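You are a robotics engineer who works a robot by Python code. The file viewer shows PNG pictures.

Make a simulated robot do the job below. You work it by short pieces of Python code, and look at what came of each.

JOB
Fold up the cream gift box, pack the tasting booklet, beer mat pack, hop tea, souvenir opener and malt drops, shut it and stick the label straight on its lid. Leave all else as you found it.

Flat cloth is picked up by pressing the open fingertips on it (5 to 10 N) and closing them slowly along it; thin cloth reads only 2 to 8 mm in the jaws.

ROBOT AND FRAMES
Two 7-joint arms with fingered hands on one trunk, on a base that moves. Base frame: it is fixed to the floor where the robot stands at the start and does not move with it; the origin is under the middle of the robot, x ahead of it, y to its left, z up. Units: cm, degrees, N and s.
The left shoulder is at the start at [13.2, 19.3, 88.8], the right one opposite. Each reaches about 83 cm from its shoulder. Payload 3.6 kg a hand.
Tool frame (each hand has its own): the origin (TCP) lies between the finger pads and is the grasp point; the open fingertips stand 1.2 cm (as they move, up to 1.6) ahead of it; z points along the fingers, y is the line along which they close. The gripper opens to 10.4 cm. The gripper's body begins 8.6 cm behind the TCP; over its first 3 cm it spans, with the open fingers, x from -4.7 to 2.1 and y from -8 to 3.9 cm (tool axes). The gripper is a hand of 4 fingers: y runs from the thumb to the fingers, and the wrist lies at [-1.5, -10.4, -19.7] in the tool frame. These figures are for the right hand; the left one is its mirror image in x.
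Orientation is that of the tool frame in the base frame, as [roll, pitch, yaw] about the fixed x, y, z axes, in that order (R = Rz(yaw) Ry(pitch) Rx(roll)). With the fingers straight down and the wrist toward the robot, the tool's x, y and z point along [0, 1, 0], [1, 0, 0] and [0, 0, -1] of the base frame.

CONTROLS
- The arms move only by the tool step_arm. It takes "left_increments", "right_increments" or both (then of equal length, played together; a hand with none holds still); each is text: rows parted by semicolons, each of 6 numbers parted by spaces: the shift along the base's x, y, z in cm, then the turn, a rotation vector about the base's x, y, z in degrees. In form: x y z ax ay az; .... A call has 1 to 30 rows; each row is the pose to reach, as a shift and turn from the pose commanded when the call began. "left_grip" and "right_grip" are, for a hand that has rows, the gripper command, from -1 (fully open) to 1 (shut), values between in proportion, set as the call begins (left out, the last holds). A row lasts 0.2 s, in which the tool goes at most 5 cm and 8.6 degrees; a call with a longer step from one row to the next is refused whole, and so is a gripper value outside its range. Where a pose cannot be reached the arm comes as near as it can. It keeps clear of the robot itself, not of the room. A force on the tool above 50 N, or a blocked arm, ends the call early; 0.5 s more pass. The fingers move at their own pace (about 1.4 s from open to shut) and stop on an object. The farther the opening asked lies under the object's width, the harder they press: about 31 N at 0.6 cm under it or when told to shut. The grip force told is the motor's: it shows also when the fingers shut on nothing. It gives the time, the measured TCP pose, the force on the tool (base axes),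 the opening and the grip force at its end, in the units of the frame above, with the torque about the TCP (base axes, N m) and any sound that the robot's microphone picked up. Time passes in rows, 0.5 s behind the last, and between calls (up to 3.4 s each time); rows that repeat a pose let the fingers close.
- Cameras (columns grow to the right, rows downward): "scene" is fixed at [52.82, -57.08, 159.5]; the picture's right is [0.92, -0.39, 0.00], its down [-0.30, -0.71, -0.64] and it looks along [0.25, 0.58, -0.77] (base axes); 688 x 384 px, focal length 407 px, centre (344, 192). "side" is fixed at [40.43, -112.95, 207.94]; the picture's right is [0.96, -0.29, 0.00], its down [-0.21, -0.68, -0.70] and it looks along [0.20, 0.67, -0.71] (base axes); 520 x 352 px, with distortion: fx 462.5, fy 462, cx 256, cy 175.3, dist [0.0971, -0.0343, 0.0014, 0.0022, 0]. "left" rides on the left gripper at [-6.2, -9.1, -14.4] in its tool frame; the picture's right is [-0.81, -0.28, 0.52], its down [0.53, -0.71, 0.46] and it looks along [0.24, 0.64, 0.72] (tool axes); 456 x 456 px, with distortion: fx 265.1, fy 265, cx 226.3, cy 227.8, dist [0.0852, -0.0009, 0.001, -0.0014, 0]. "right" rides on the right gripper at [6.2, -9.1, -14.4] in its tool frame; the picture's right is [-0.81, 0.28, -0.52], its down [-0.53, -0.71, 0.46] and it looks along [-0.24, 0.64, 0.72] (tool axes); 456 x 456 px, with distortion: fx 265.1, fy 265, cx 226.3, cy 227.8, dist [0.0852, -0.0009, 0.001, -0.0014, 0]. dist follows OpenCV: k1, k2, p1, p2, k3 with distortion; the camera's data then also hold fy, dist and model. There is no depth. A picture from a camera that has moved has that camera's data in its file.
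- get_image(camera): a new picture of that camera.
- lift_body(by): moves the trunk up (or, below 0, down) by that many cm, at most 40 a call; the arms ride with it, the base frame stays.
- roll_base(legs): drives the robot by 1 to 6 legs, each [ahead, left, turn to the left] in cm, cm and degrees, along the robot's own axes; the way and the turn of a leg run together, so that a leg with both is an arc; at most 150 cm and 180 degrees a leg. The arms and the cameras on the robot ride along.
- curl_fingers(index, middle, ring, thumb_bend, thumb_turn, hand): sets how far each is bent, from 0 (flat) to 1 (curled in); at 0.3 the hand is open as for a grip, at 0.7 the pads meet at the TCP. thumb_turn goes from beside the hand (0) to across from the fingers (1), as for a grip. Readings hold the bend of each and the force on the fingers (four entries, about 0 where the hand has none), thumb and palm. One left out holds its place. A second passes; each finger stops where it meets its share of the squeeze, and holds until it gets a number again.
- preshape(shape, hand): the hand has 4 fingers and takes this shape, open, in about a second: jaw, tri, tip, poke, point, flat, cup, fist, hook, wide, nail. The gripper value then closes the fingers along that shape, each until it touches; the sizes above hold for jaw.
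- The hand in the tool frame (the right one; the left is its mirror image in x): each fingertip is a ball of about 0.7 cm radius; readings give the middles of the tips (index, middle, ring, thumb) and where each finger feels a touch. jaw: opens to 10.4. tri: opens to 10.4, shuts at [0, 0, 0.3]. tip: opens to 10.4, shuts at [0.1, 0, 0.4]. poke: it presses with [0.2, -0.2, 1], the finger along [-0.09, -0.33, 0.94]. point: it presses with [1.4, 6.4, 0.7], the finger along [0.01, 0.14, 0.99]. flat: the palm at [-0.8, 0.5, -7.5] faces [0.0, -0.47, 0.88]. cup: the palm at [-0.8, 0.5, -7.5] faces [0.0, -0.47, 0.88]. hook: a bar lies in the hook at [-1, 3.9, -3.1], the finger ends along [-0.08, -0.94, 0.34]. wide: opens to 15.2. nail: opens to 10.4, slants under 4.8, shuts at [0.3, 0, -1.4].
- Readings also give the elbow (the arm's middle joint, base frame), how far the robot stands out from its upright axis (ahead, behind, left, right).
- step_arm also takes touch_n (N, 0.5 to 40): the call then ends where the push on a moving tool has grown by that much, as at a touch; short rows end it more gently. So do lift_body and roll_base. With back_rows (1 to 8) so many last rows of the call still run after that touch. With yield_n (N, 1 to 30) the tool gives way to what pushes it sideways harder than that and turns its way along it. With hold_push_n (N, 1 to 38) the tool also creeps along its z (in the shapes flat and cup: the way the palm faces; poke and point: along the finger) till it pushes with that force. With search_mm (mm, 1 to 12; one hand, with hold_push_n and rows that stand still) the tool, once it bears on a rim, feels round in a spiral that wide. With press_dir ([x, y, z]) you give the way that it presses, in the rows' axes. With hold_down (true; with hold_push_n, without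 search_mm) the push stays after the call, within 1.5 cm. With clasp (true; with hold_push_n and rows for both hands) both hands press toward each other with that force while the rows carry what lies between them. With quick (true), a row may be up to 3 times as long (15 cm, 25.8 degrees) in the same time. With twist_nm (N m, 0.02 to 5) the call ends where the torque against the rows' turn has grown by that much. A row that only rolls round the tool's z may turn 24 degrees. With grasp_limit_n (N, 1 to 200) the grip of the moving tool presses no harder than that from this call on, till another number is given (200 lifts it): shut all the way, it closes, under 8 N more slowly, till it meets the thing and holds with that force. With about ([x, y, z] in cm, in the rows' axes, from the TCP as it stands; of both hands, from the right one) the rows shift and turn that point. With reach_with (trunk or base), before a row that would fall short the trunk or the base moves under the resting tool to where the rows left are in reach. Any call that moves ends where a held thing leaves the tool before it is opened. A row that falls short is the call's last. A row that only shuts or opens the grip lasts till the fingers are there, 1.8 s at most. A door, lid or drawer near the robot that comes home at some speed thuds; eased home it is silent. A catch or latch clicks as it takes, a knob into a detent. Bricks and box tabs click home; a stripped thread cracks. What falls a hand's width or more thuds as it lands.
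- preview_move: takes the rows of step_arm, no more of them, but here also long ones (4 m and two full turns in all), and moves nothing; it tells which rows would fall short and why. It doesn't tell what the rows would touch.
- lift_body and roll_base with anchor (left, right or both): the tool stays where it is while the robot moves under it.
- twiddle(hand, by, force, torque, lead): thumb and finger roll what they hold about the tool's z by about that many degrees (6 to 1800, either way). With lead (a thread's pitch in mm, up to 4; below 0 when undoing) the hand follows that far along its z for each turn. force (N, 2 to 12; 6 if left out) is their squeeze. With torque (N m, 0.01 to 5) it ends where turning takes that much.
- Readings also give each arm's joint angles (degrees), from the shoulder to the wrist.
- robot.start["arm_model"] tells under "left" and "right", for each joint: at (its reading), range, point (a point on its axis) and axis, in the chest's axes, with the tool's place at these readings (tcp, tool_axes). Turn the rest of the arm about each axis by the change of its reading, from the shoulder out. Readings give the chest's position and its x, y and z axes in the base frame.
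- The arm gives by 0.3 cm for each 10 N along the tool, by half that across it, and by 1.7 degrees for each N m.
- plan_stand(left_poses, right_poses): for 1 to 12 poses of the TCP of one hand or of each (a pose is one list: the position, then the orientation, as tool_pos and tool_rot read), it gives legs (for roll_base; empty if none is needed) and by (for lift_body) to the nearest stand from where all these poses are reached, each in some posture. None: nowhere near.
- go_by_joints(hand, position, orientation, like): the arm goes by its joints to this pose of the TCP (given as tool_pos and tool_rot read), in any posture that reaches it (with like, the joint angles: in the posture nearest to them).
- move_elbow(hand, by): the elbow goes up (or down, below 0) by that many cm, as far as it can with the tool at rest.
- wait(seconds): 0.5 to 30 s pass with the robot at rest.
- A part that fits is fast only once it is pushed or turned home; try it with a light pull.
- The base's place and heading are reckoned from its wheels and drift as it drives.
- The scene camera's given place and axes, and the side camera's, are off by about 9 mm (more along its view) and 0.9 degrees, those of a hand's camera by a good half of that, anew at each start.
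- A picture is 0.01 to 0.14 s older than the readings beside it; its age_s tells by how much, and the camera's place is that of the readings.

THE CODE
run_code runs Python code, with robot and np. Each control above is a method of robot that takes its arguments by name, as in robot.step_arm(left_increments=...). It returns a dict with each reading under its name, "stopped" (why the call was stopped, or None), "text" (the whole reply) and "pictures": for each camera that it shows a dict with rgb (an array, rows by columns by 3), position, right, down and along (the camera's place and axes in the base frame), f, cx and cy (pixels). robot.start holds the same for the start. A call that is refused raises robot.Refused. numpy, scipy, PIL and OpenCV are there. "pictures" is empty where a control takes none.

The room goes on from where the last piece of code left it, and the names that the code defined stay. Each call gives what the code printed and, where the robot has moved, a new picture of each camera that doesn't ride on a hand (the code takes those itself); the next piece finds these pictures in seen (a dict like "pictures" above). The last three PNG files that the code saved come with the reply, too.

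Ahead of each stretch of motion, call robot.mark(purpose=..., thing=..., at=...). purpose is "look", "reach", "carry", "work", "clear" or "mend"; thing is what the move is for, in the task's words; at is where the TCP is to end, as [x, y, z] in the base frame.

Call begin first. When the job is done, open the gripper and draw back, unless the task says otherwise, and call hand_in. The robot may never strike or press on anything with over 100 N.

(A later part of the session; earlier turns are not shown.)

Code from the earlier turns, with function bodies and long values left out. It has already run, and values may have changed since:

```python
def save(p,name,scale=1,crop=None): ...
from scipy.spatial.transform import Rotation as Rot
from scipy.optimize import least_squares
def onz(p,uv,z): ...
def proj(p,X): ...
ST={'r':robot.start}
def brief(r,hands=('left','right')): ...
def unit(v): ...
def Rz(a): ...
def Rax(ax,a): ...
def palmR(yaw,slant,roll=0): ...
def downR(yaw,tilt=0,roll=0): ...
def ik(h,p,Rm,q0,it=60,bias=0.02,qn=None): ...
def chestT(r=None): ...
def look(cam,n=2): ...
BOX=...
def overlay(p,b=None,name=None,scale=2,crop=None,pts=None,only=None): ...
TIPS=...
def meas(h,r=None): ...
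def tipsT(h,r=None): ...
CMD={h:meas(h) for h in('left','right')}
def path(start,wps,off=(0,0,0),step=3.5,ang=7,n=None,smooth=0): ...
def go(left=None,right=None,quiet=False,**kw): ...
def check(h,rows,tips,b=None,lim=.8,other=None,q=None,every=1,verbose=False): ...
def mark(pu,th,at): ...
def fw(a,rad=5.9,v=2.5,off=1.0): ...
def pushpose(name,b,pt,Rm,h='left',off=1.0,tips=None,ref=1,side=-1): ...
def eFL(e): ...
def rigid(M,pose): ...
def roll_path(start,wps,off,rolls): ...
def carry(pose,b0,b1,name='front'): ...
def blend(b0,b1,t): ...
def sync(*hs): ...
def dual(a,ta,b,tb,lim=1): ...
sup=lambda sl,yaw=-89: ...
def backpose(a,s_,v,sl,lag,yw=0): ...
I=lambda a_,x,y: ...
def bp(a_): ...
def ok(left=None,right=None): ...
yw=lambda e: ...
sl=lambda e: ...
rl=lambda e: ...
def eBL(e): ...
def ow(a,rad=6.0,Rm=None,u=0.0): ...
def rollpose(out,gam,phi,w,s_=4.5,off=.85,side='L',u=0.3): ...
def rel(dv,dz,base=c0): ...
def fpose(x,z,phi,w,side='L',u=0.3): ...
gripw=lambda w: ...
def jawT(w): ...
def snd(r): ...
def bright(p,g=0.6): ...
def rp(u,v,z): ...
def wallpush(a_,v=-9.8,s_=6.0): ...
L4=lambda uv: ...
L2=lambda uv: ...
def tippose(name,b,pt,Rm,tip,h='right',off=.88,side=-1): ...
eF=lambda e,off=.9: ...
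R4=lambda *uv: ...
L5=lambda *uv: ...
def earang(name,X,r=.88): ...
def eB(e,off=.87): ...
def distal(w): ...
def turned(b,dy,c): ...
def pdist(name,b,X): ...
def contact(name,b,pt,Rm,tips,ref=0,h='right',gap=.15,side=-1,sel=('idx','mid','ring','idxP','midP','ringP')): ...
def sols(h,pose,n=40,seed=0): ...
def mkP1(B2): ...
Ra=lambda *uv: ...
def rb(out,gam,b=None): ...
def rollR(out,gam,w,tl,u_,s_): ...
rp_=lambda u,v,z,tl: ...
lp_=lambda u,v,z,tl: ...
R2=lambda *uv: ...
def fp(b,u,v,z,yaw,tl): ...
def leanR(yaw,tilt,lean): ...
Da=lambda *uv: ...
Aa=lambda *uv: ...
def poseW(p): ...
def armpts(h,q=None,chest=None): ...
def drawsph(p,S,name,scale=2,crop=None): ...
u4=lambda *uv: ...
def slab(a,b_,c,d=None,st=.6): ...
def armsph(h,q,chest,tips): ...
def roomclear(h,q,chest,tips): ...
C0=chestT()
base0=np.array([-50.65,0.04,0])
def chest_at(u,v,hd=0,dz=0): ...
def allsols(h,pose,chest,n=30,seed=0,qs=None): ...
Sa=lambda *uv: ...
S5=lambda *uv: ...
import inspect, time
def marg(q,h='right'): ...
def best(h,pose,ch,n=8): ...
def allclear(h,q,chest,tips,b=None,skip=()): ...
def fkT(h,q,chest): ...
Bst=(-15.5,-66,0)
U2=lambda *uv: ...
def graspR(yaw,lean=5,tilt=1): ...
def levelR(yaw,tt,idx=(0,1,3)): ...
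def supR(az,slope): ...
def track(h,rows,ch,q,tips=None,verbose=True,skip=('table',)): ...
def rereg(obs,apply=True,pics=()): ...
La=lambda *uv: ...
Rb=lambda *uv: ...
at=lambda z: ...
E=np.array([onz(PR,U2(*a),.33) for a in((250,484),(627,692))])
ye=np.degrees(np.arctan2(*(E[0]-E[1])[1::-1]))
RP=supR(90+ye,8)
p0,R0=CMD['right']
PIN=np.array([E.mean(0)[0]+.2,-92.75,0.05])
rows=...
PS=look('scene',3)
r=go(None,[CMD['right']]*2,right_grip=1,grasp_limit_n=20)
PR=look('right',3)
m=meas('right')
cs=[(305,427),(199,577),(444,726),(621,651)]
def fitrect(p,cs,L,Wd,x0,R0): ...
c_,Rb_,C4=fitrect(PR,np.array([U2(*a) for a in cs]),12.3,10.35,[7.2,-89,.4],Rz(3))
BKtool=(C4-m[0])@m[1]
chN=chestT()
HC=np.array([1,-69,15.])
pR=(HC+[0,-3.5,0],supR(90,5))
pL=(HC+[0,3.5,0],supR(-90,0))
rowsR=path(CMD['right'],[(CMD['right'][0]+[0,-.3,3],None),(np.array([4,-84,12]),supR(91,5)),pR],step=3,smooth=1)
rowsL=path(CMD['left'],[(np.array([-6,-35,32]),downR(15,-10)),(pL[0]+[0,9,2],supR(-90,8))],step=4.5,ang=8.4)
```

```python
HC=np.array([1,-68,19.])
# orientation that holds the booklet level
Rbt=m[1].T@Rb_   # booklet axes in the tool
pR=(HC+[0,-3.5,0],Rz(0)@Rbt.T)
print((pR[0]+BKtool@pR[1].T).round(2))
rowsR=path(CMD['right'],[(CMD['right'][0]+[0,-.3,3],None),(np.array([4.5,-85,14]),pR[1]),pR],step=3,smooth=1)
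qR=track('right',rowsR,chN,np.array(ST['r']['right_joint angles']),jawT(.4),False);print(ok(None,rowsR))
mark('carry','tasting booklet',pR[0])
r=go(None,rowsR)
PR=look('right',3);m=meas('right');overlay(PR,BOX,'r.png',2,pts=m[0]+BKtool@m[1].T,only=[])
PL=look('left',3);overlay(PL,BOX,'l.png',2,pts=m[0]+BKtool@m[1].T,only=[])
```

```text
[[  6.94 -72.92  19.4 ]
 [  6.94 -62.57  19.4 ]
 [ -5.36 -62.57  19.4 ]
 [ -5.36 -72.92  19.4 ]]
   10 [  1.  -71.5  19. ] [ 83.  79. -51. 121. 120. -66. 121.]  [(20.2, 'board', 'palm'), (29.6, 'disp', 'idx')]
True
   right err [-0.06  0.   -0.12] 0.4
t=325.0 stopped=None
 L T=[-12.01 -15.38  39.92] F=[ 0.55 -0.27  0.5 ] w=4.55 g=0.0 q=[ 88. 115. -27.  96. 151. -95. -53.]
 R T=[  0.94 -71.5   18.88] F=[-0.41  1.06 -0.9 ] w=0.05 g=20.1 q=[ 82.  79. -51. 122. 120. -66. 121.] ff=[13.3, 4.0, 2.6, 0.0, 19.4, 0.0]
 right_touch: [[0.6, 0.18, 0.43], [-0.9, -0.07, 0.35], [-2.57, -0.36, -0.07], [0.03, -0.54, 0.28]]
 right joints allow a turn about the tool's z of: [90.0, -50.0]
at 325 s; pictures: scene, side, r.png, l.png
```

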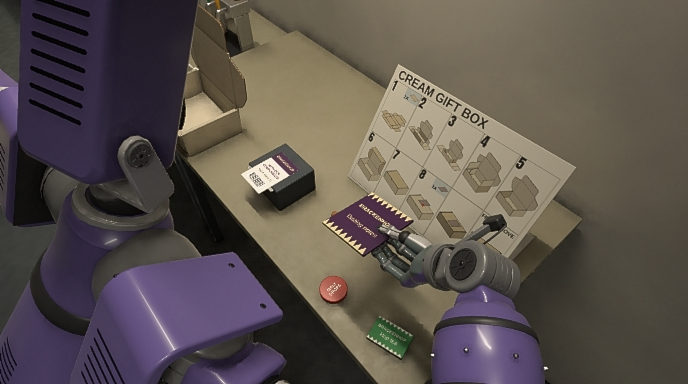

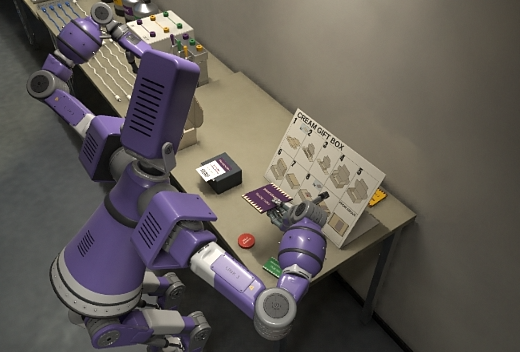

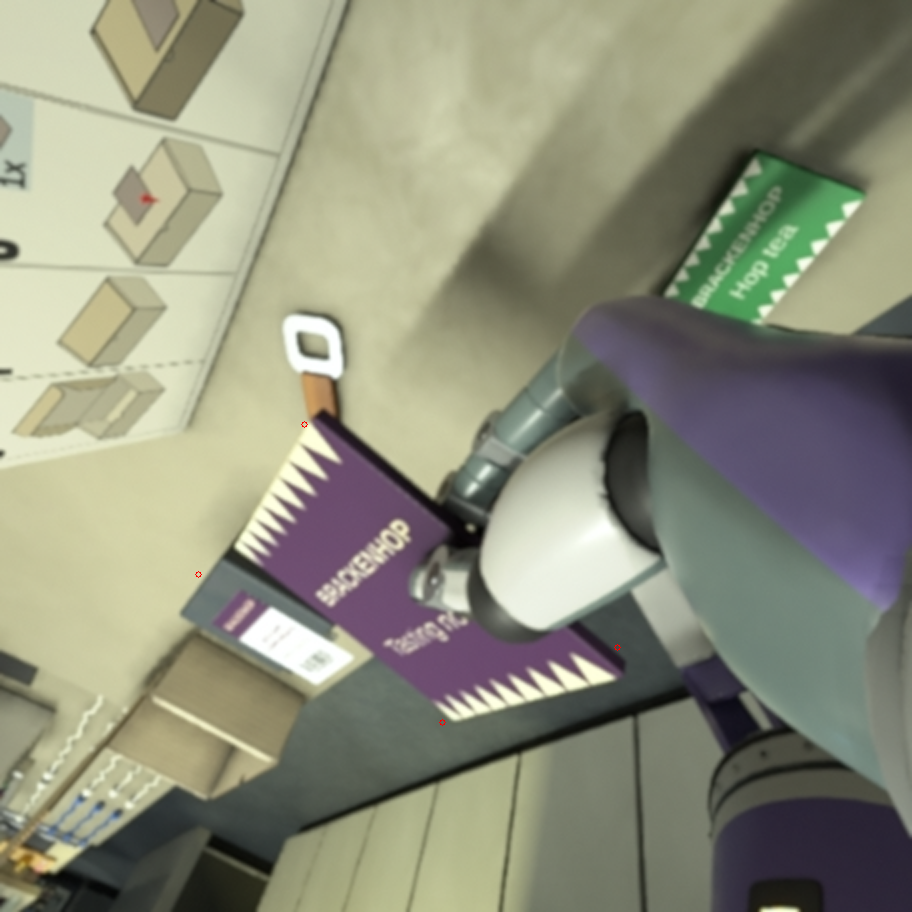

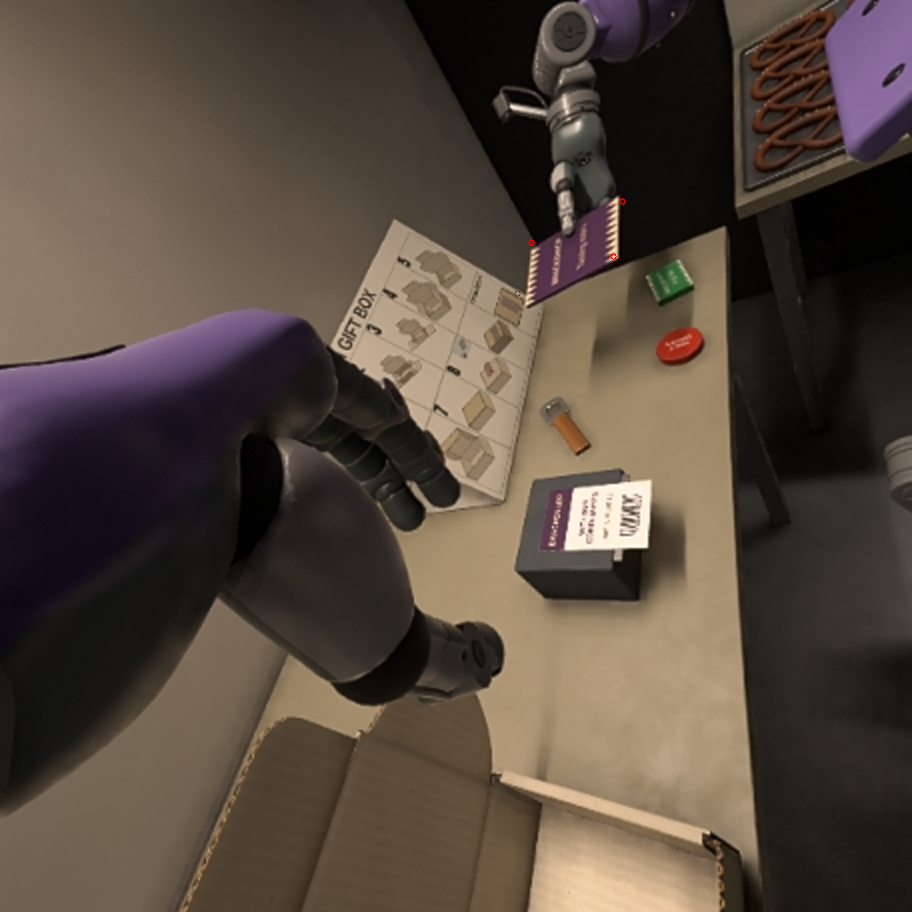

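```python
def fitrect2(obs,L,Wd,x0,R0):
    P4=np.array([[L/2,-Wd/2,0],[L/2,Wd/2,0],[-L/2,Wd/2,0],[-L/2,-Wd/2,0]])
    f=lambda x:np.concatenate([(proj(p,x[:3]+P4[i]@(Rot.from_rotvec(x[3:]).as_matrix()@R0).T)[0]-uv) for p,i,uv in obs])
    s=least_squares(f,np.r_[x0,0,0,0]);Rm=Rot.from_rotvec(s.x[3:]).as_matrix()@R0;print('res',s.fun.round(1));return s.x[:3],Rm,s.x[:3]+P4@Rm.T
obs=[(PR,0,U2(312,419)),(PR,1,U2(235,548)),(PR,2,U2(452,722)),(PR,3,U2(620,679)),(PL,1,U2(526,306)),(PL,2,U2(619,255)),(PL,3,U2(619,196))]
c_,Rb_,C4=fitrect2(obs,12.3,10.35,[1,-68,19],Rz(0));print(C4.round(2));print(((C4-m[0])@m[1]).round(2));print(Rot.from_matrix(Rb_).as_euler('xyz',degrees=True))
BKtool=(C4-m[0])@m[1];Rbt=m[1].T@Rb_
pLpre=(np.array([1,-56.5,19.5]),supR(-90,0));sols('left',pLpre)
```

```text
res [ 0.2  0.3  0.2 -0.   0.  -0.  -0.7 -0.5  0.6 -1.1 -0.6  0.   0.1 -1.4]
[[  6.8  -72.77  18.73]
 [  6.45 -62.51  17.4 ]
 [ -5.73 -62.72  19.09]
 [ -5.38 -72.98  20.41]]
[[ 5.81  0.66 -1.34]
 [ 5.65  0.47  9.  ]
 [-6.43 -1.85  8.78]
 [-6.27 -1.65 -1.57]]
[-7.42  7.89  0.97]
    [-52. 121.  73. 127. 122. -34. 136.] elbow [-14. -12.  35.] margin 14
    [-24. 132.  40. 127. 164. -21.  99.] elbow [-13. -15.  45.] margin 0
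    [ -16.  142.   26.  127. -157.  -21.   63.] elbow [-13. -19.  49.] margin 5
    [ -13.  147.   22.  127.   37.   24. -130.] elbow [-12. -21.  51.] margin 0
    [  55.    8.   -4.  127.   75. -115.  147.] elbow [-17. -33.   7.] margin 0
    [ 58.  26. -16. 127. -95.  95. -29.] elbow [-17. -24.  10.] margin 17
    [ 69.  45. -36. 127.  94. -72. 151.] elbow [-16. -16.  17.] margin 17
    [ 81.  53. -51. 127. -80.  60. -30.] elbow [-16. -13.  22.] margin 17
    [122.  60. -99. 127. -62.  37. -41.] elbow [-14. -12.  34.] margin 17
    [ 156.   48. -141.  127.  -16.   21.  -81.] elbow [-13. -15.  45.] margin 6
at 325 s; pictures: none, as the robot has not moved
```

```python
def Lgrip(c_,Rb_,depth=2.5,back=0):
    n=Rb_[:,2];z=-Rb_[:,1];y=-n;x=np.cross(y,z);Rm=np.array([x,y,z]).T
    p=c_+Rb_[:,1]*(5.17-depth+.35+back)-n*.29
    return p,Rm
pL=Lgrip(c_,Rb_);pLpre=Lgrip(c_,Rb_,back=7)
Rl=Rax([1,0,0],0)
print(pL[0],pLpre[0]);ql,e=ik('left',chN[1].T@(pLpre[0]-chN[0]),chN[1].T@pLpre[1],[81,53,-51,127,-80,60,-30]);print(ql.round(0),e,allclear('left',ql,chN,jawT(4.5)))
q2,e=ik('left',chN[1].T@(pL[0]-chN[0]),chN[1].T@pL[1],ql);print(q2.round(0),e,allclear('left',q2,chN,jawT(4.5)))
mark('reach','tasting booklet',pL[0])
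pw=poseW(pLpre)
try:
    r=robot.go_by_joints(hand='left',position=pw[:3],orientation=pw[3:],like=[float(x) for x in ql.round(0)]);brief(r);sync('left')
    PR=look('right',3);PL=look('left',3);m=meas('right');C4=m[0]+BKtool@m[1].T
    overlay(PR,BOX,'r.png',2,pts=np.vstack([C4,tipsT('left')]),only=[]);overlay(PL,BOX,'l.png',2,pts=np.vstack([C4,tipsT('right')]),only=[])
except robot.Refused as e:
    print('refused',e)
```

```text
[  0.39 -64.79  18.24] [  0.15 -57.85  17.34]
[ 74.  52. -51. 125. -76.  54. -33.] 4.719681201136575e-08 [(6.3, 'front', 'elbow'), (6.3, 'outR', 'elbow'), (6.5, 'earFR', 'elbow')]
[ 80.  40. -58. 123. -88.  53. -20.] 1.9797592510276367e-07 [(5.6, 'outR', 'elbow'), (5.6, 's1R', 'elbow'), (5.8, 'front', 'elbow')]
t=330.8 stopped=None
 L T=[  0.12 -57.83  17.53] F=[ 0.04 -0.22  0.  ] w=4.54 g=0.0 q=[ 75.  53. -53. 125. -76.  53. -33.] ff=[0.0, 0.0, 0.0, 0.1, 0.0, 0.0]
 R T=[  0.96 -71.51  18.83] F=[ 0.5  -0.78 -0.5 ] w=0.0 g=19.9 q=[ 84.  79. -53. 121. 120. -66. 120.] ff=[12.9, 3.5, 2.9, 0.0, 18.5, 0.1]
 right_touch: [[0.57, 0.16, 0.39], [-1.02, -0.1, 0.35], [-2.72, -0.26, 0.08], [0.05, -0.5, 0.23]]
at 331 s; pictures: scene, side, r.png, l.png
```

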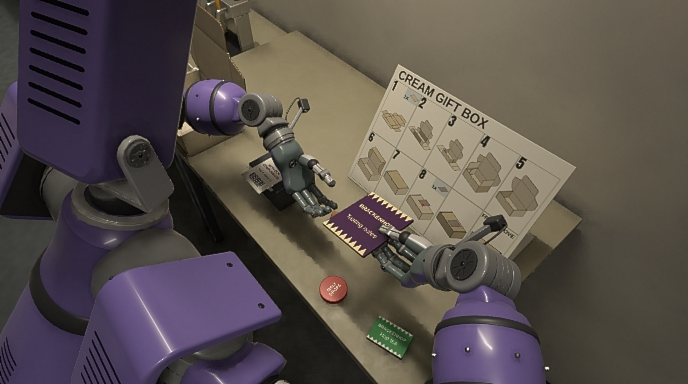

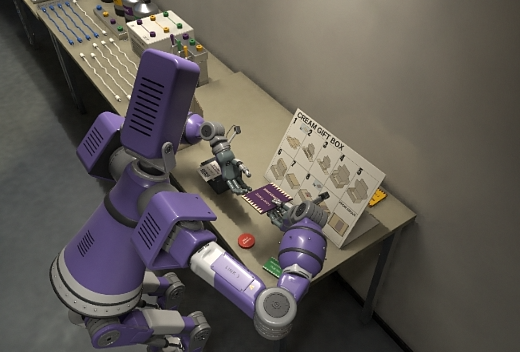

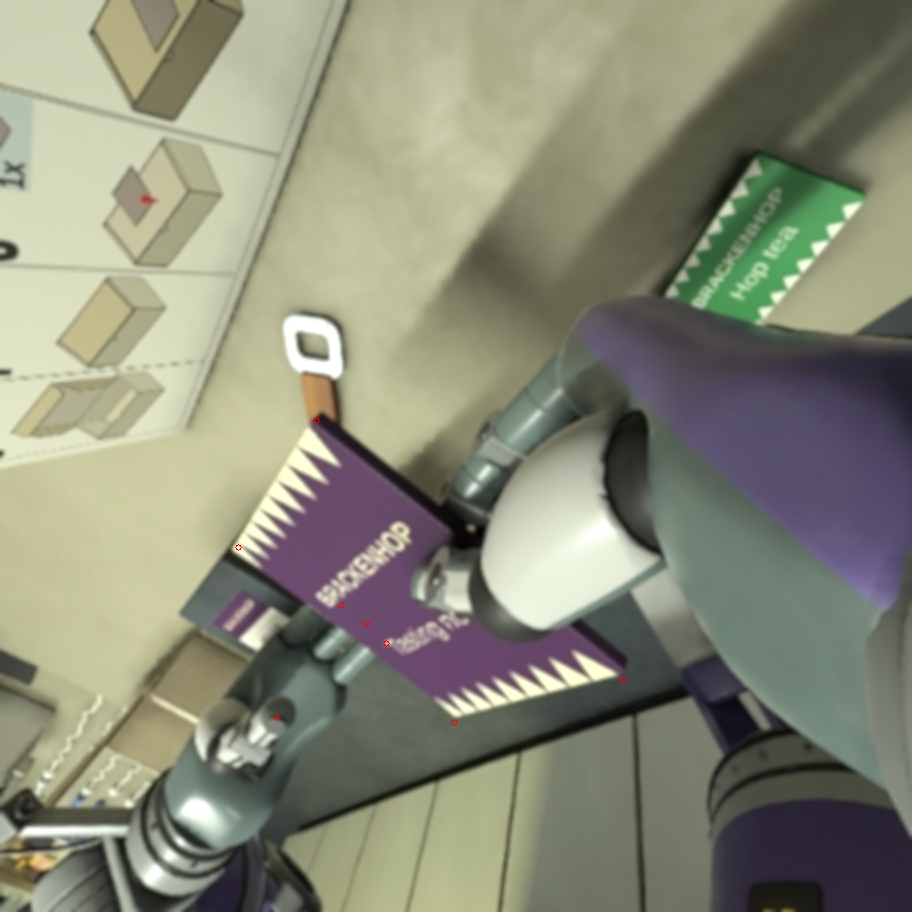

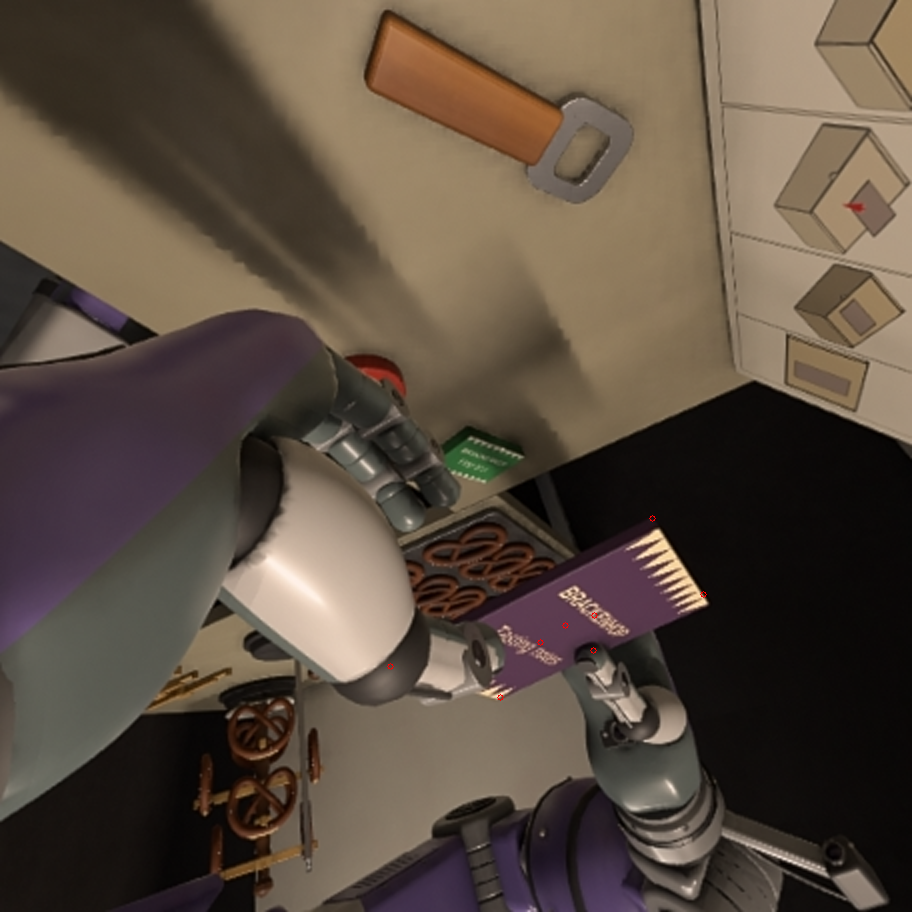

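```python
PLop=PL;PRop=PR
obs=[(PR,0,U2(312,420)),(PR,1,U2(233,550)),(PR,2,U2(451,719)),(PR,3,U2(621,677)),(PL,1,U2(659,528)),(PL,0,U2(710,604)),(PL,3,U2(499,699))]
c_,Rb_,C4=fitrect2(obs,12.3,10.35,c_,Rb_);print(C4.round(2),Rot.from_matrix(Rb_).as_euler('xyz',degrees=True))
pL=Lgrip(c_,Rb_)
rows=path(CMD['left'],[pL],step=2);check('left',rows,jawT(4.5),BOX,1.5,other=(meas('right'),jawT(.4)))
r=go(rows,None,touch_n=3)
if not r['stopped']:
    r=go([CMD['left']]*2,None,left_grip=1,grasp_limit_n=20)
PL=look('left',3);overlay(PL,BOX,'l.png',2,pts=C4,only=[])
```

```text
res [-0.2  1.3 -0.7 -0.3  1.   0.2  1.1  0.7  1.3 -1.  -0.8 -1.3  1.1 -0.9]
[[  6.88 -72.94  19.  ]
 [  6.64 -62.68  17.67]
 [ -5.59 -62.79  19.01]
 [ -5.35 -73.05  20.34]] [-7.45  6.25  0.55]
    3 [  0.5 -64.9  18.3] {}  [ 81.  41. -59. 123. -88.  52. -21.]
   left err [ 0.05 -0.14 -0.2 ] 0.3
t=334.0 stopped=None
 L T=[  0.59 -65.05  18.13] F=[ 0.16 -0.15  0.  ] w=4.54 g=0.2 q=[ 80.  40. -58. 123. -89.  52. -21.] ff=[0.0, 0.0, 0.1, 0.0, 0.0, 0.0]
 R T=[  0.9  -71.58  18.81] F=[-0.29  0.09 -0.8 ] w=0.0 g=20.2 q=[ 84.  79. -53. 121. 120. -66. 120.] ff=[13.1, 3.5, 2.2, 0.1, 18.1, 0.1]
 right_touch: [[0.45, 0.26, 0.41], [-1.03, -0.04, 0.37], [-2.57, -0.27, -0.09], [-0.1, -0.45, 0.33]]
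 left joints allow a turn about the tool's z of: [220.0, -360.0]
   left err [ 0.04 -0.12 -0.18] 0.3
t=336.3 stopped=None
 L T=[  0.58 -65.03  18.15] F=[-1.58 -0.04 -1.1 ] w=0.26 g=20.4 q=[ 80.  40. -58. 123. -89.  52. -20.] ff=[5.6, 3.6, 1.8, 0.0, 10.6, 0.1]
 R T=[  0.9  -71.56  18.82] F=[-0.09 -0.29  0.2 ] w=0.0 g=20.1 q=[ 84.  79. -53. 121. 120. -66. 120.] ff=[14.0, 3.2, 1.4, 0.0, 18.2, 0.0]
 left_mean force: [-0.14, -0.11, 0.06]
 left_touch: [[-0.6, 0.17, 0.36], [1.09, 0.12, 0.47], [2.82, 0.12, 0.04], [0.06, -0.51, 0.17]]
 right_mean force: [0.24, -0.02, -0.35]
 right_touch: [[0.55, 0.32, 0.36], [-1.05, -0.01, 0.41], [-2.57, -0.27, -0.03], [-0.1, -0.38, 0.31]]
 left joints allow a turn about the tool's z of: [220.0, -360.0]
at 336 s; pictures: scene, side, l.png
```

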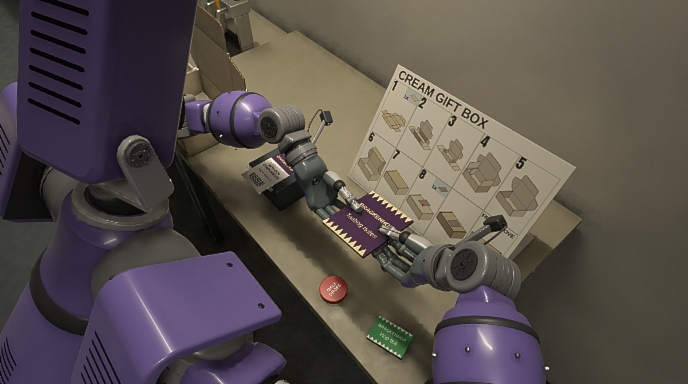

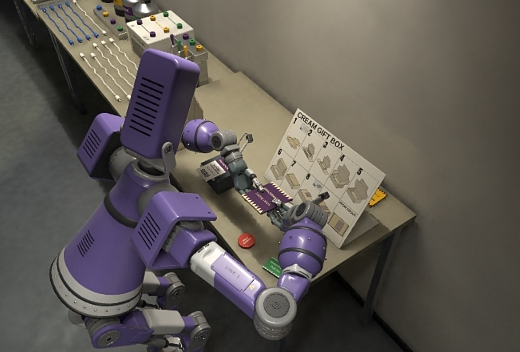

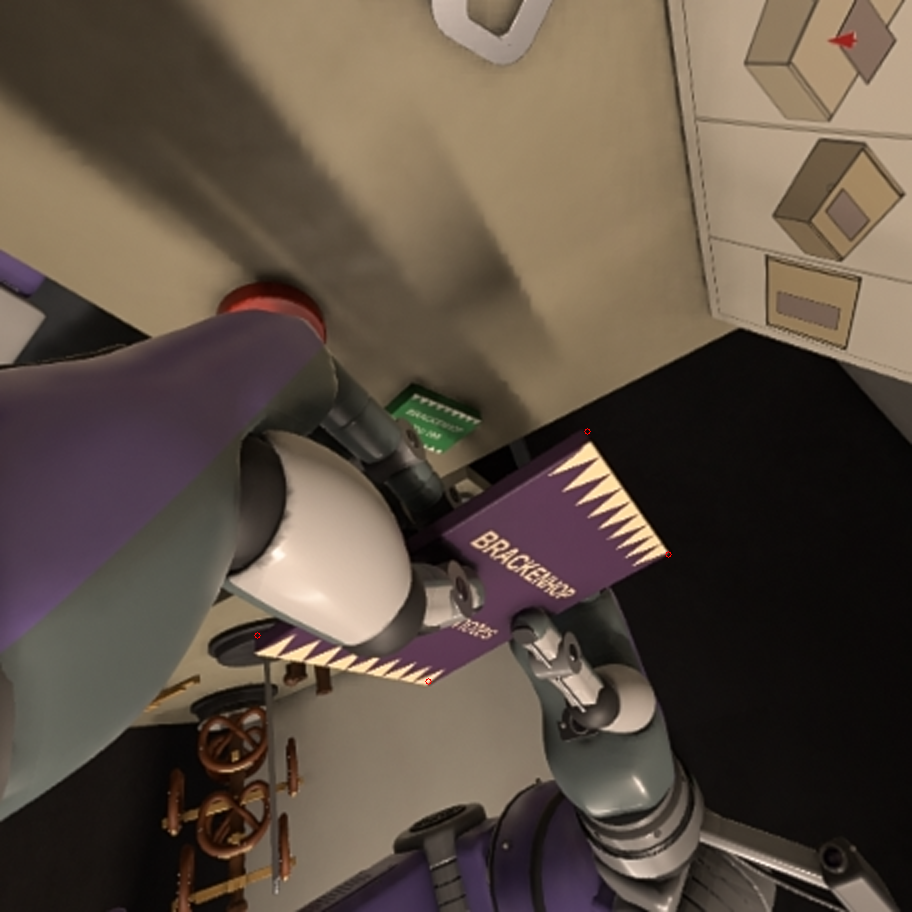

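```python
TF=TIPS['flat'];print(TF)
MAT=np.array([43,-74.4,.6])
def flatpose(pt,az,sl,roll=0,tip=1):
    Rm=palmR(az,sl,roll);return np.array(pt,float)+[0,0,.6]-Rm@TF[tip],Rm
def bestq(h,pose,ch,tips,n=10,cond=lambda q:True):
    ss=[q for q in allsols(h,pose,ch,n) if cond(q)]
    if not ss:return None
    sc=lambda q:min(allclear(h,q,ch,tips,skip=('table',))[0][0],marg(q,h)/4)
    q=max(ss,key=sc);return q
t0=time.time()
for base in((-15.5,-66,0),(-16.5,-66,-10)):
  ch=chest_at(*base)
  for az in(75,82,90):
    for sl in(20,32):
        p=flatpose(MAT+[0,-.4,0],az,sl);q=bestq('right',p,ch,TF,10,lambda q:q[5]<0)
        print(base,az,sl,None if q is None else (q.round(0).tolist(),allclear('right',q,ch,TF,skip=('table',))[:2]))
print(time.time()-t0)
```

```text
[[ 1.18  9.67 -2.5 ]
 [-1.02 10.53 -2.07]
 [-3.11  9.7  -2.36]
 [ 4.07  5.69 -4.7 ]]
(-15.5, -66, 0) 75 20 ([57.0, 20.0, -0.0, 70.0, 74.0, -87.0, -78.0], [(1.1, 'board', 'thP'), (4.8, 'wall', 'ring')])
(-15.5, -66, 0) 75 32 ([60.0, 26.0, -11.0, 78.0, 71.0, -87.0, -66.0], [(2.9, 'board', 'thP'), (4.8, 'wall', 'ring')])
(-15.5, -66, 0) 82 20 ([65.0, 21.0, -6.0, 58.0, 78.0, -90.0, -87.0], [(2.2, 'board', 'thP'), (4.7, 'wall', 'ring')])
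(-15.5, -66, 0) 82 32 ([67.0, 26.0, -15.0, 68.0, 75.0, -89.0, -75.0], [(3.6, 'board', 'thP'), (4.6, 'wall', 'ring')])
(-15.5, -66, 0) 90 20 ([76.0, 21.0, -13.0, 39.0, 80.0, -94.0, -98.0], [(1.6, 'wall', 'w6'), (2.9, 'board', 'thP')])
(-15.5, -66, 0) 90 32 ([75.0, 25.0, -21.0, 55.0, 78.0, -92.0, -85.0], [(1.6, 'wall', 'w6'), (4.5, 'board', 'thP')])
(-16.5, -66, -10) 75 20 ([71.0, 17.0, -24.0, 54.0, 84.0, -79.0, -82.0], [(1.1, 'board', 'thP'), (4.8, 'wall', 'ring')])
(-16.5, -66, -10) 75 32 ([75.0, 20.0, -32.0, 63.0, 77.0, -80.0, -69.0], [(2.9, 'board', 'thP'), (4.8, 'wall', 'ring')])
(-16.5, -66, -10) 82 20 ([81.0, 12.0, -24.0, 36.0, 84.0, -85.0, -95.0], [(2.2, 'board', 'thP'), (4.7, 'wall', 'ring')])
(-16.5, -66, -10) 82 32 ([82.0, 17.0, -35.0, 50.0, 81.0, -83.0, -80.0], [(3.6, 'board', 'thP'), (4.7, 'wall', 'ring')])
(-16.5, -66, -10) 90 20 None
(-16.5, -66, -10) 90 32 ([93.0, 10.0, -39.0, 25.0, 84.0, -87.0, -98.0], [(1.6, 'wall', 'w6'), (4.0, 'board', 'fore')])
4.643630266189575
at 336 s; pictures: none, as the robot has not moved
```

```python
for a in((245,692),(272,647),(180,690),(500,492)):print('pretzel table things',onz(PLop,U2(*a),-8.6))
chN=chestT();baseN=chN[0]-(C0[0]-base0);print(baseN,np.degrees(np.arctan2(chN[1][1,1],chN[1][0,1]))-90)
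dB=np.array([Bst[0]-baseN[0],Bst[1]-baseN[1],0]);print(dB)
sync()
mR=CMD['right'];mL=CMD['left']
preB=flatpose([34,-98,8],45,30);pre=(preB[0]-dB,preB[1])
rowsR=path(mR,[(mR[0]+[0,-.2,0],None)],n=2)+path((mR[0]+[0,-.2,0],mR[1]),[(mR[0]+[0,-5,0],None),(np.array([2,-86,16]),downR(-20,10)),pre],step=3,ang=8.3,smooth=1)
print(len(rowsR));qR=track('right',rowsR,chN,np.array(ST['r']['right_joint angles']),jawT(6),True)
parkL=(baseN*[1,1,0]+[25,24,30],supR(-90,0))
rowsL=path(mL,[parkL],step=2.5);qL=track('left',rowsL,chN,np.array(ST['r']['left_joint angles']),jawT(.4),True)
for t in np.linspace(0,1,5):
    ch=chest_at(*(baseN[:2]+dB[:2]*t),0);print(allclear('left',qL,ch,jawT(.4)),allclear('right',qR,ch,TF))
```

```text
pretzel table things [-105.65 -153.8    -8.6 ]
pretzel table things [ -75.51 -131.26   -8.6 ]
pretzel table things [-103.49 -133.25   -8.6 ]
pretzel table things [ -11.88 -108.76   -8.6 ]
[-40.18 -56.56  -0.33] 0.31012357456405937
[24.68 -9.44  0.  ]
25
   0 [  0.9 -71.7  18.8] [ 84.  79. -53. 121. 121. -66. 120.]  [(19.3, 'board', 'idxP'), (29.2, 'disp', 'mid')]
   1 [  0.9 -71.8  18.8] [ 84.  79. -53. 121. 121. -66. 120.]  [(19.3, 'board', 'idxP'), (29.3, 'disp', 'mid')]
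   2 [  0.9 -74.5  18.8] [ 83.  83. -53. 118. 124. -67. 114.]  [(19.3, 'board', 'idxP'), (32.0, 'disp', 'mid')]
   3 [  0.9 -76.5  18.7] [ 83.  84. -53. 116. 124. -70. 110.]  [(19.2, 'board', 'idxP'), (34.0, 'disp', 'mid')]
   4 [  1.  -77.5  18.5] [ 85.  83. -52. 116. 119. -74. 108.]  [(18.8, 'board', 'idxP'), (35.4, 'disp', 'idx')]
   5 [  1.1 -78.2  18.3] [ 87.  82. -51. 117. 113. -77. 107.]  [(18.5, 'board', 'idxP'), (36.0, 'disp', 'th')]
   6 [  1.2 -78.9  18.1] [ 88.  81. -50. 119. 108. -80. 106.]  [(18.3, 'board', 'idxP'), (36.2, 'disp', 'th')]
   7 [  1.3 -79.6  17.9] [ 90.  81. -50. 121. 102. -83. 104.]  [(18.1, 'board', 'idxP'), (36.5, 'disp', 'th')]
   8 [  1.3 -80.3  17.7] [ 91.  80. -50. 123.  97. -85. 102.]  [(17.9, 'board', 'idxP'), (36.8, 'disp', 'th')]
   9 [  1.4 -81.1  17.5] [ 92.  80. -50. 126.  91. -86.  99.]  [(17.9, 'board', 'idxP'), (37.2, 'disp', 'th')]
   10 [  1.5 -81.8  17.3] [ 93.  80. -50. 128.  86. -88.  97.]  [(17.9, 'board', 'idxP'), (37.7, 'disp', 'th')]
   11 [  1.6 -82.5  17.1] [ 93.  80. -51. 132.  80. -89.  95.]  [(17.7, 'board', 'idx'), (38.2, 'disp', 'th')]
   12 [  1.7 -83.2  16.8] [ 93.  81. -51. 135.  74. -89.  92.]  [(17.5, 'board', 'idx'), (38.8, 'disp', 'th')]
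   13 [  1.8 -83.9  16.6] [ 92.  82. -52. 138.  67. -89.  90.]  [(17.4, 'board', 'idx'), (39.4, 'disp', 'th')]
   14 [  1.8 -84.6  16.4] [ 91.  83. -53. 142.  60. -88.  87.]  [(17.3, 'board', 'idx'), (39.6, 'disp', 'cam')]
   15 [  1.9 -85.3  16.2] [ 92.  84. -57. 144.  53. -87.  84.] IK 0.4 [(17.0, 'board', 'idx'), (38.6, 'disp', 'cam')]
   16 [  2.  -86.1  15.7] [ 99.  85. -67. 144.  47. -84.  80.] IK 1.5 [(16.1, 'board', 'idx'), (38.0, 'disp', 'cam')]
   17 [  1.9 -87.1  14.6] [102.  93. -75. 144.  45. -68.  72.] IK 0.9 [(15.9, 'board', 'idx'), (39.5, 'disp', 'cam')]
   18 [  1.9 -88.2  13.2] [100.  99. -78. 143.  43. -55.  65.]  [(15.9, 'board', 'idx'), (40.8, 'disp', 'cam')]
   19 [  1.8 -89.4  11.8] [ 97. 103. -80. 139.  47. -42.  53.]  [(15.4, 'board', 'idx'), (42.6, 'wall', 'midP')]
   20 [  1.8 -90.5  10.3] [ 93. 104. -80. 134.  56. -31.  36.]  [(14.9, 'board', 'mid'), (42.6, 'wall', 'midP')]
   21 [  1.7 -91.6   8.9] [ 87. 104. -78. 127.  75. -23.  11.]  [(14.4, 'board', 'mid'), (42.5, 'wall', 'ringP')]
   22 [  1.6 -92.7   7.5] [ 86. 103. -79. 121. 104. -21. -24.]  [(14.1, 'board', 'mid'), (42.4, 'wall', 'ringP')]
   23 [  1.6 -93.8   6.1] [ 91. 101. -85. 114. 124. -27. -51.]  [(13.8, 'board', 'ring'), (42.4, 'wall', 'ringP')]
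   24 [  1.5 -94.9   4.7] [ 95.  98. -89. 106. 135. -35. -69.]  [(13.5, 'board', 'ring'), (42.6, 'wall', 'ringP')]
   0 [ -0.4 -63.   18.9] [ 80.  44. -57. 126. -87.  52. -21.]  [(5.7, 'outR', 'elbow'), (5.7, 's1R', 'elbow')]
   1 [ -1.4 -61.   19.6] [ 79.  49. -55. 130. -84.  53. -22.]  [(6.3, 'outR', 'elbow'), (6.4, 'front', 'elbow')]
   2 [ -2.4 -58.9  20.4] [ 78.  53. -52. 132. -81.  53. -24.]  [(7.5, 'front', 'elbow'), (7.5, 'outR', 'elbow')]
   3 [ -3.4 -56.9  21.1] [ 77.  58. -50. 135. -77.  53. -26.]  [(9.2, 'front', 'elbow'), (9.3, 'outR', 'elbow')]
   4 [ -4.3 -54.9  21.9] [ 76.  63. -47. 137. -72.  53. -29.]  [(10.5, 'disp', 'palm'), (11.1, 'label', 'palm')]
   5 [ -5.3 -52.9  22.6] [ 74.  69. -44. 139. -67.  53. -33.]  [(10.9, 'disp', 'palm'), (11.1, 'label', 'palm')]
   6 [ -6.3 -50.8  23.3] [ 72.  75. -41. 140. -61.  53. -38.]  [(11.5, 'label', 'palm'), (11.7, 'disp', 'palm')]
   7 [ -7.3 -48.8  24.1] [ 70.  82. -38. 141. -54.  52. -44.]  [(12.1, 'label', 'midP'), (12.7, 'disp', 'palm')]
   8 [ -8.3 -46.8  24.8] [ 68.  90. -36. 141. -45.  51. -53.]  [(13.0, 'label', 'midP'), (13.7, 'disp', 'palm')]
   9 [ -9.3 -44.7  25.6] [ 67.  99. -37. 141. -36.  51. -63.]  [(13.8, 'label', 'midP'), (14.7, 'disp', 'palm')]
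   10 [-10.3 -42.7  26.3] [ 70. 106. -40. 141. -29.  53. -72.]  [(14.8, 'label', 'midP'), (15.8, 'disp', 'palm')]
   11 [-11.2 -40.7  27. ] [ 73. 112. -44. 140. -24.  57. -79.]  [(15.8, 'label', 'midP'), (16.9, 'disp', 'palm')]
   12 [-12.2 -38.6  27.8] [ 76. 117. -48. 138. -21.  61. -84.]  [(16.9, 'label', 'midP'), (16.9, 'tuck', 'cam')]
   13 [-13.2 -36.6  28.5] [ 78. 121. -51. 137. -19.  66. -88.]  [(16.8, 'tuck', 'cam'), (17.9, 'label', 'midP')]
   14 [-14.2 -34.6  29.3] [ 81. 124. -53. 134. -17.  71. -91.]  [(17.0, 'tuck', 'cam'), (19.1, 'label', 'midP')]
   15 [-15.2 -32.6  30. ] [ 82. 127. -55. 132. -17.  76. -94.]  [(17.5, 'tuck', 'cam'), (20.4, 'label', 'midP')]
[(17.7, 'tuck', 'cam'), (20.7, 'label', 'midP'), (21.0, 'flapR', 'palm')] [(8.6, 'table', 'mid'), (10.6, 'board', 'ring'), (39.5, 'wall', 'ring')]
[(14.4, 'tuck', 'cam'), (16.6, 'flapR', 'palm'), (18.6, 'label', 'midP')] [(6.5, 'board', 'mid'), (8.6, 'table', 'mid'), (33.3, 'wall', 'ring')]
[(12.1, 'tuck', 'w6'), (13.8, 'flapR', 'palm'), (16.5, 'lid', 'w6')] [(5.5, 'board', 'idx'), (8.9, 'table', 'mid'), (27.1, 'wall', 'ring')]
[(10.2, 'tuck', 'w6'), (13.6, 'flapR', 'palm'), (15.1, 'lid', 'w6')] [(7.7, 'board', 'idx'), (9.6, 'table', 'idx'), (21.0, 'wall', 'ring')]
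[(10.9, 'tuck', 'w6'), (15.4, 'flapR', 'w7'), (15.8, 'lid', 'w6')] [(10.2, 'board', 'idx'), (10.7, 'table', 'idx'), (14.8, 'wall', 'ring')]
at 336 s; pictures: none, as the robot has not moved
```

```python
WO=np.array([-1.5,-10.4,-19.7]);AX=unit(-WO)
def rollmid(R0,R1,t,sg):
    """swing of the long axis and roll about it, t from 0 to 1; sg = way of the roll"""
    a0,a1=R0@AX,R1@AX;n=np.cross(a0,a1);an=np.degrees(np.arctan2(np.linalg.norm(n),a0@a1));n=unit(n) if an>1e-3 else a0
    D=(Rax(n,an)@R0).T@R1;ro=np.degrees(Rot.from_matrix(D).as_rotvec()@AX)
    if ro*sg<0 and abs(ro)>90:ro+=360*sg
    return Rax(n,an*t)@R0@Rax(AX,ro*t)
w0=(mR[0]+[0,-5,0],mR[1]);W0=w0[0]+w0[1]@WO;W1=pre[0]+pre[1]@WO
for sg in(1,-1):print(sg,rollmid(mR[1],pre[1],.5,sg)[:,1].round(2))
sg=1 if rollmid(mR[1],pre[1],.5,1)[0,1]>0 else -1
rowsR=[mR]+path(mR,[w0],n=3)+path(w0,[(W0+(W1-W0)*t,rollmid(mR[1],pre[1],t,sg)) for t in(.25,.5,.75,1)],off=WO,step=4,ang=8.4)
print(len(rowsR));qR=track('right',rowsR[::3]+[rowsR[-1]],chN,np.array(ST['r']['right_joint angles']),jawT(6),True)
parkL=(baseN*[1,1,0]+[27,24,30],supR(-90,0))
rowsL=[mL]*4+path(mL,[(np.array([-3,-50,23]),supR(-90,-3)),parkL],n=18,smooth=2);qL=track('left',rowsL,chN,np.array(ST['r']['left_joint angles']),jawT(.4),False)
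dual(rowsL,jawT(.4),rowsR,jawT(6));print(ok(rowsL,rowsR))
```

```text
1 [-0.71  0.65 -0.29]
-1 [ 0.93 -0.02 -0.37]
22
   0 [  0.9 -71.6  18.8] [ 84.  79. -53. 121. 121. -66. 120.]  [(19.3, 'board', 'idxP'), (29.1, 'disp', 'mid')]
   1 [  0.9 -76.6  18.8] [ 82.  85. -53. 116. 127. -69. 110.]  [(19.3, 'board', 'idxP'), (34.0, 'disp', 'mid')]
   2 [  0.9 -79.4  16.1] [ 78.  88. -54. 115. 122. -62.  83.]  [(16.7, 'board', 'idxP'), (36.5, 'disp', 'idx')]
   3 [  1.1 -82.3  13.6] [ 76.  92. -56. 114. 120. -54.  56.]  [(14.6, 'board', 'midP'), (38.8, 'disp', 'th')]
   4 [  1.4 -85.3  11.3] [ 74.  94. -59. 113. 121. -45.  27.]  [(13.1, 'board', 'midP'), (41.2, 'disp', 'idx')]
   5 [  1.3 -88.5   8.8] [ 74.  96. -63. 111. 125. -39.  -4.]  [(13.0, 'board', 'midP'), (41.8, 'wall', 'midP')]
   6 [  1.4 -91.7   6.7] [ 76.  97. -69. 109. 132. -35. -38.]  [(13.1, 'board', 'ring'), (41.8, 'wall', 'ringP')]
   7 [  1.5 -94.9   4.7] [ 79.  98. -75. 106. 139. -33. -72.]  [(13.5, 'board', 'ring'), (42.6, 'wall', 'ringP')]
   8 [  1.5 -94.9   4.7] [ 79.  98. -75. 106. 139. -33. -72.]  [(13.5, 'board', 'ring'), (42.6, 'wall', 'ringP')]
   21 [-13.2 -32.6  30. ] [ 80. 123. -52. 129. -18.  75. -91.]  [(16.0, 'tuck', 'cam'), (19.2, 'flapR', 'palm')]
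True
at 336 s; pictures: scene, side
```

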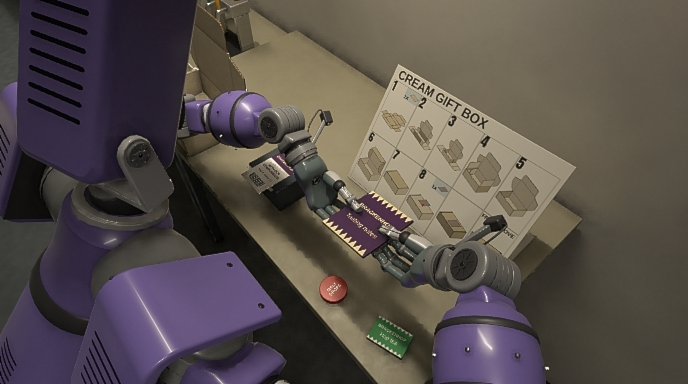

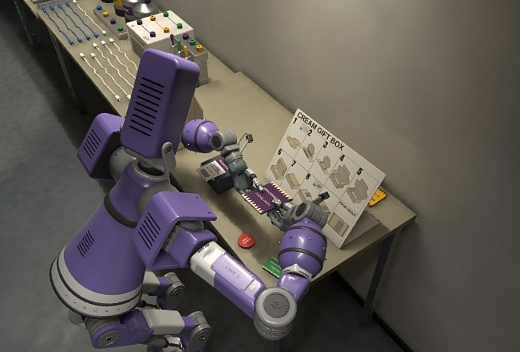

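```python
mark('clear','tasting booklet',w0[0])
r=go(None,rowsR[:4],right_grip=0)
PL=look('left',3);overlay(PL,BOX,'l.png',2,pts=C4,only=[]);PR=look('right',3)
```

```text
right err [ 0.13 -0.11  0.12] 0.1
t=339.0 stopped=None
 L T=[  0.58 -65.02  18.14] F=[ 0.08 -0.76 -0.5 ] w=0.09 g=19.9 q=[ 80.  40. -58. 123. -89.  52. -21.] ff=[12.1, 6.2, 0.7, 0.1, 18.5, 0.1]
 R T=[  1.03 -76.66  18.94] F=[-0.46 -0.49 -0.7 ] w=7.78 g=0.0 q=[ 82.  85. -52. 116. 127. -69. 110.] ff=[0.0, 0.0, 0.0, 0.0, 0.0, 0.1]
 left_touch: [[-0.65, 0.23, 0.37], [1.16, 0.09, 0.27], [2.68, -0.13, 0.01], [0.01, -0.38, 0.25]]
 right joints allow a turn about the tool's z of: [90.0, -50.0]
at 339 s; pictures: scene, side, l.png
```

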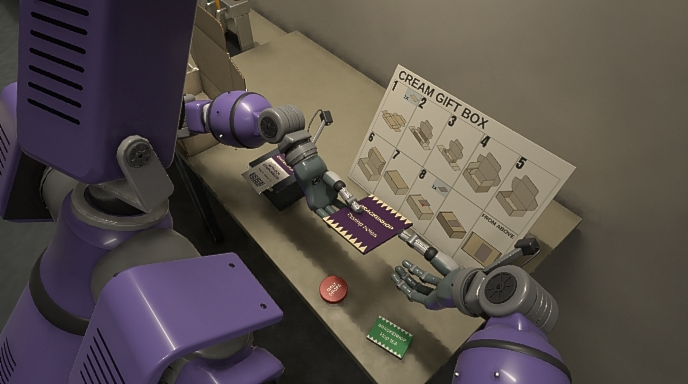

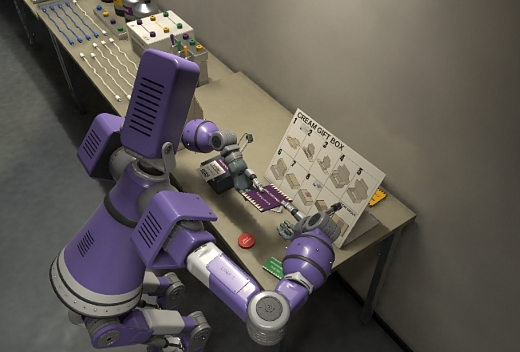

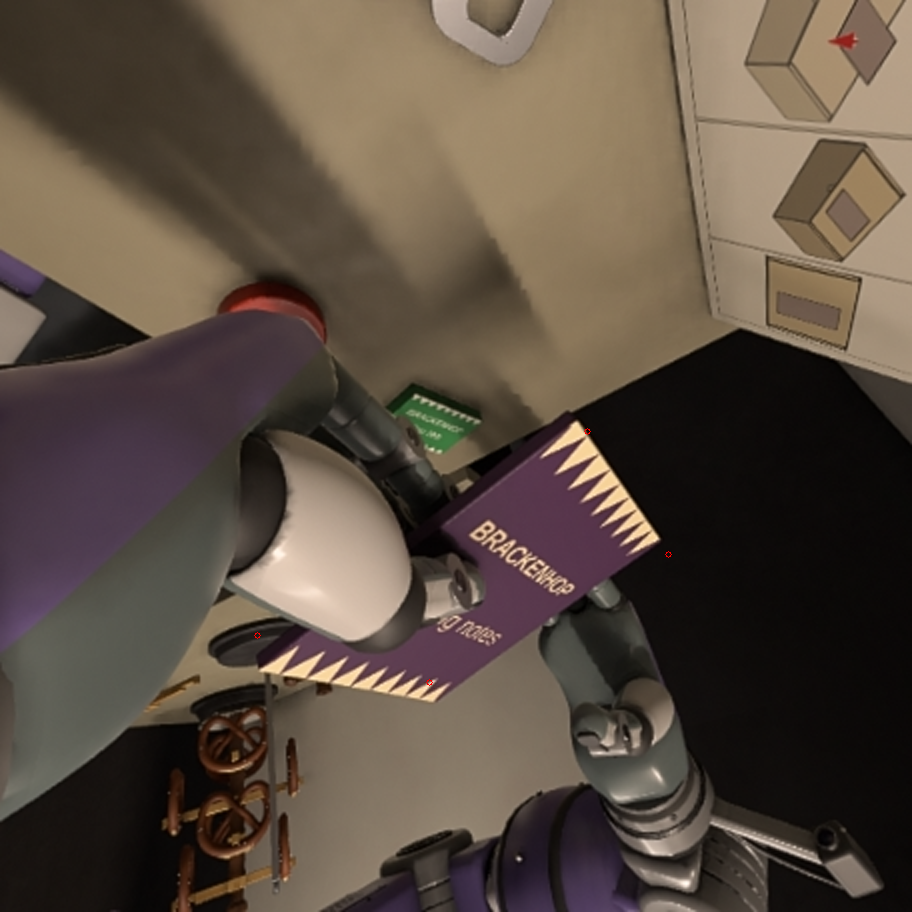

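```python
mark('reach','beer mat pack',[43,-80,2])
r=go(rowsL[4:],rowsR[4:],right_grip=-1)
r=robot.preshape(shape='flat',hand='right');brief(r);print(r['right_fingertips']);print(tipsT('right').round(1))
qR=np.array(r['right_joint angles']);qL=np.array(r['left_joint angles'])
Bst=(-17,-65.5,0);dB=np.array([Bst[0]-baseN[0],Bst[1]-baseN[1],0])
for t in np.linspace(0,1,6):
    ch=chest_at(*(baseN[:2]+dB[:2]*t),0);print(allclear('left',qL,ch,jawT(.4))[:2],allclear('right',qR,ch,TF)[:2])
PL=look('left',3);PR=look('right',3);overlay(PL,BOX,'l.png',2);overlay(PR,BOX,'r.png',2)
```

```text
left err [-0.16  0.05  0.04] 0.3
   right err [ 0.11 -0.15  0.31] 0.2
t=343.0 stopped=None
 L T=[-13.35 -32.51  30.04] F=[-0.07  0.12 -0.6 ] w=0.1 g=20.0 q=[ 81. 123. -52. 129. -18.  75. -91.] ff=[11.0, 7.3, 1.5, 0.0, 19.3, 0.0]
 R T=[  1.63 -95.07   5.02] F=[-0.32  0.31  0.6 ] w=15.17 g=0.1 q=[ 78.  98. -74. 105. 140. -34. -73.] ff=[0.0, 0.1, 0.1, 0.0, 0.0, 0.0]
 left_touch: [[-0.7, 0.25, 0.42], [0.93, 0.14, 0.42], [2.69, -0.06, -0.04], [0.06, -0.47, 0.35]]
 left joints allow a turn about the tool's z of: [100.0, -310.0]
 right joints allow a turn about the tool's z of: [20.0, -150.0]
t=343.9 stopped=None
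 L T=[-13.33 -32.52  30.04] F=[ 0.74  0.72 -0.1 ] w=0.1 g=19.3 q=[ 81. 122. -52. 129. -18.  75. -91.] ff=[11.1, 7.2, 1.5, 0.0, 19.1, 0.0]
 R T=[  1.59 -95.05   5.06] F=[-0.65  0.62  0.2 ] w=9.61 g=0.0 q=[ 78.  98. -74. 106. 140. -34. -72.] ff=[0.0, 0.0, 0.0, 0.1, 0.1, 0.0]
 left_touch: [[-0.66, 0.22, 0.39], [0.87, 0.13, 0.41], [2.67, -0.1, 0.0], [-0.05, -0.45, 0.33]]
[[1.19, 9.51, -2.25], [-1.08, 10.42, -1.82], [-3.15, 9.55, -2.2], [5.24, 5.07, -4.7]]
[[  7.1 -87.9   8.9]
 [  9.4 -88.8   8.7]
 [ 10.2 -90.9   8.9]
 [  0.9 -88.4  10.6]]
[(16.1, 'tuck', 'cam'), (19.3, 'flapR', 'palm')] [(8.6, 'table', 'mid'), (10.6, 'board', 'ring')]
[(13.8, 'tuck', 'cam'), (16.0, 'flapR', 'palm')] [(7.4, 'board', 'mid'), (8.6, 'table', 'mid')]
[(12.4, 'tuck', 'w6'), (13.7, 'flapR', 'palm')] [(5.7, 'board', 'mid'), (8.7, 'table', 'mid')]
[(10.3, 'tuck', 'w6'), (12.8, 'flapR', 'palm')] [(5.9, 'board', 'idx'), (9.2, 'table', 'mid')]
[(9.6, 'tuck', 'w6'), (13.5, 'flapR', 'palm')] [(7.9, 'board', 'idx'), (9.7, 'table', 'idx')]
[(10.6, 'tuck', 'w6'), (15.0, 'flapR', 'palm')] [(9.8, 'board', 'idx'), (10.6, 'table', 'idx')]
at 344 s; pictures: scene, side, l.png, r.png
```

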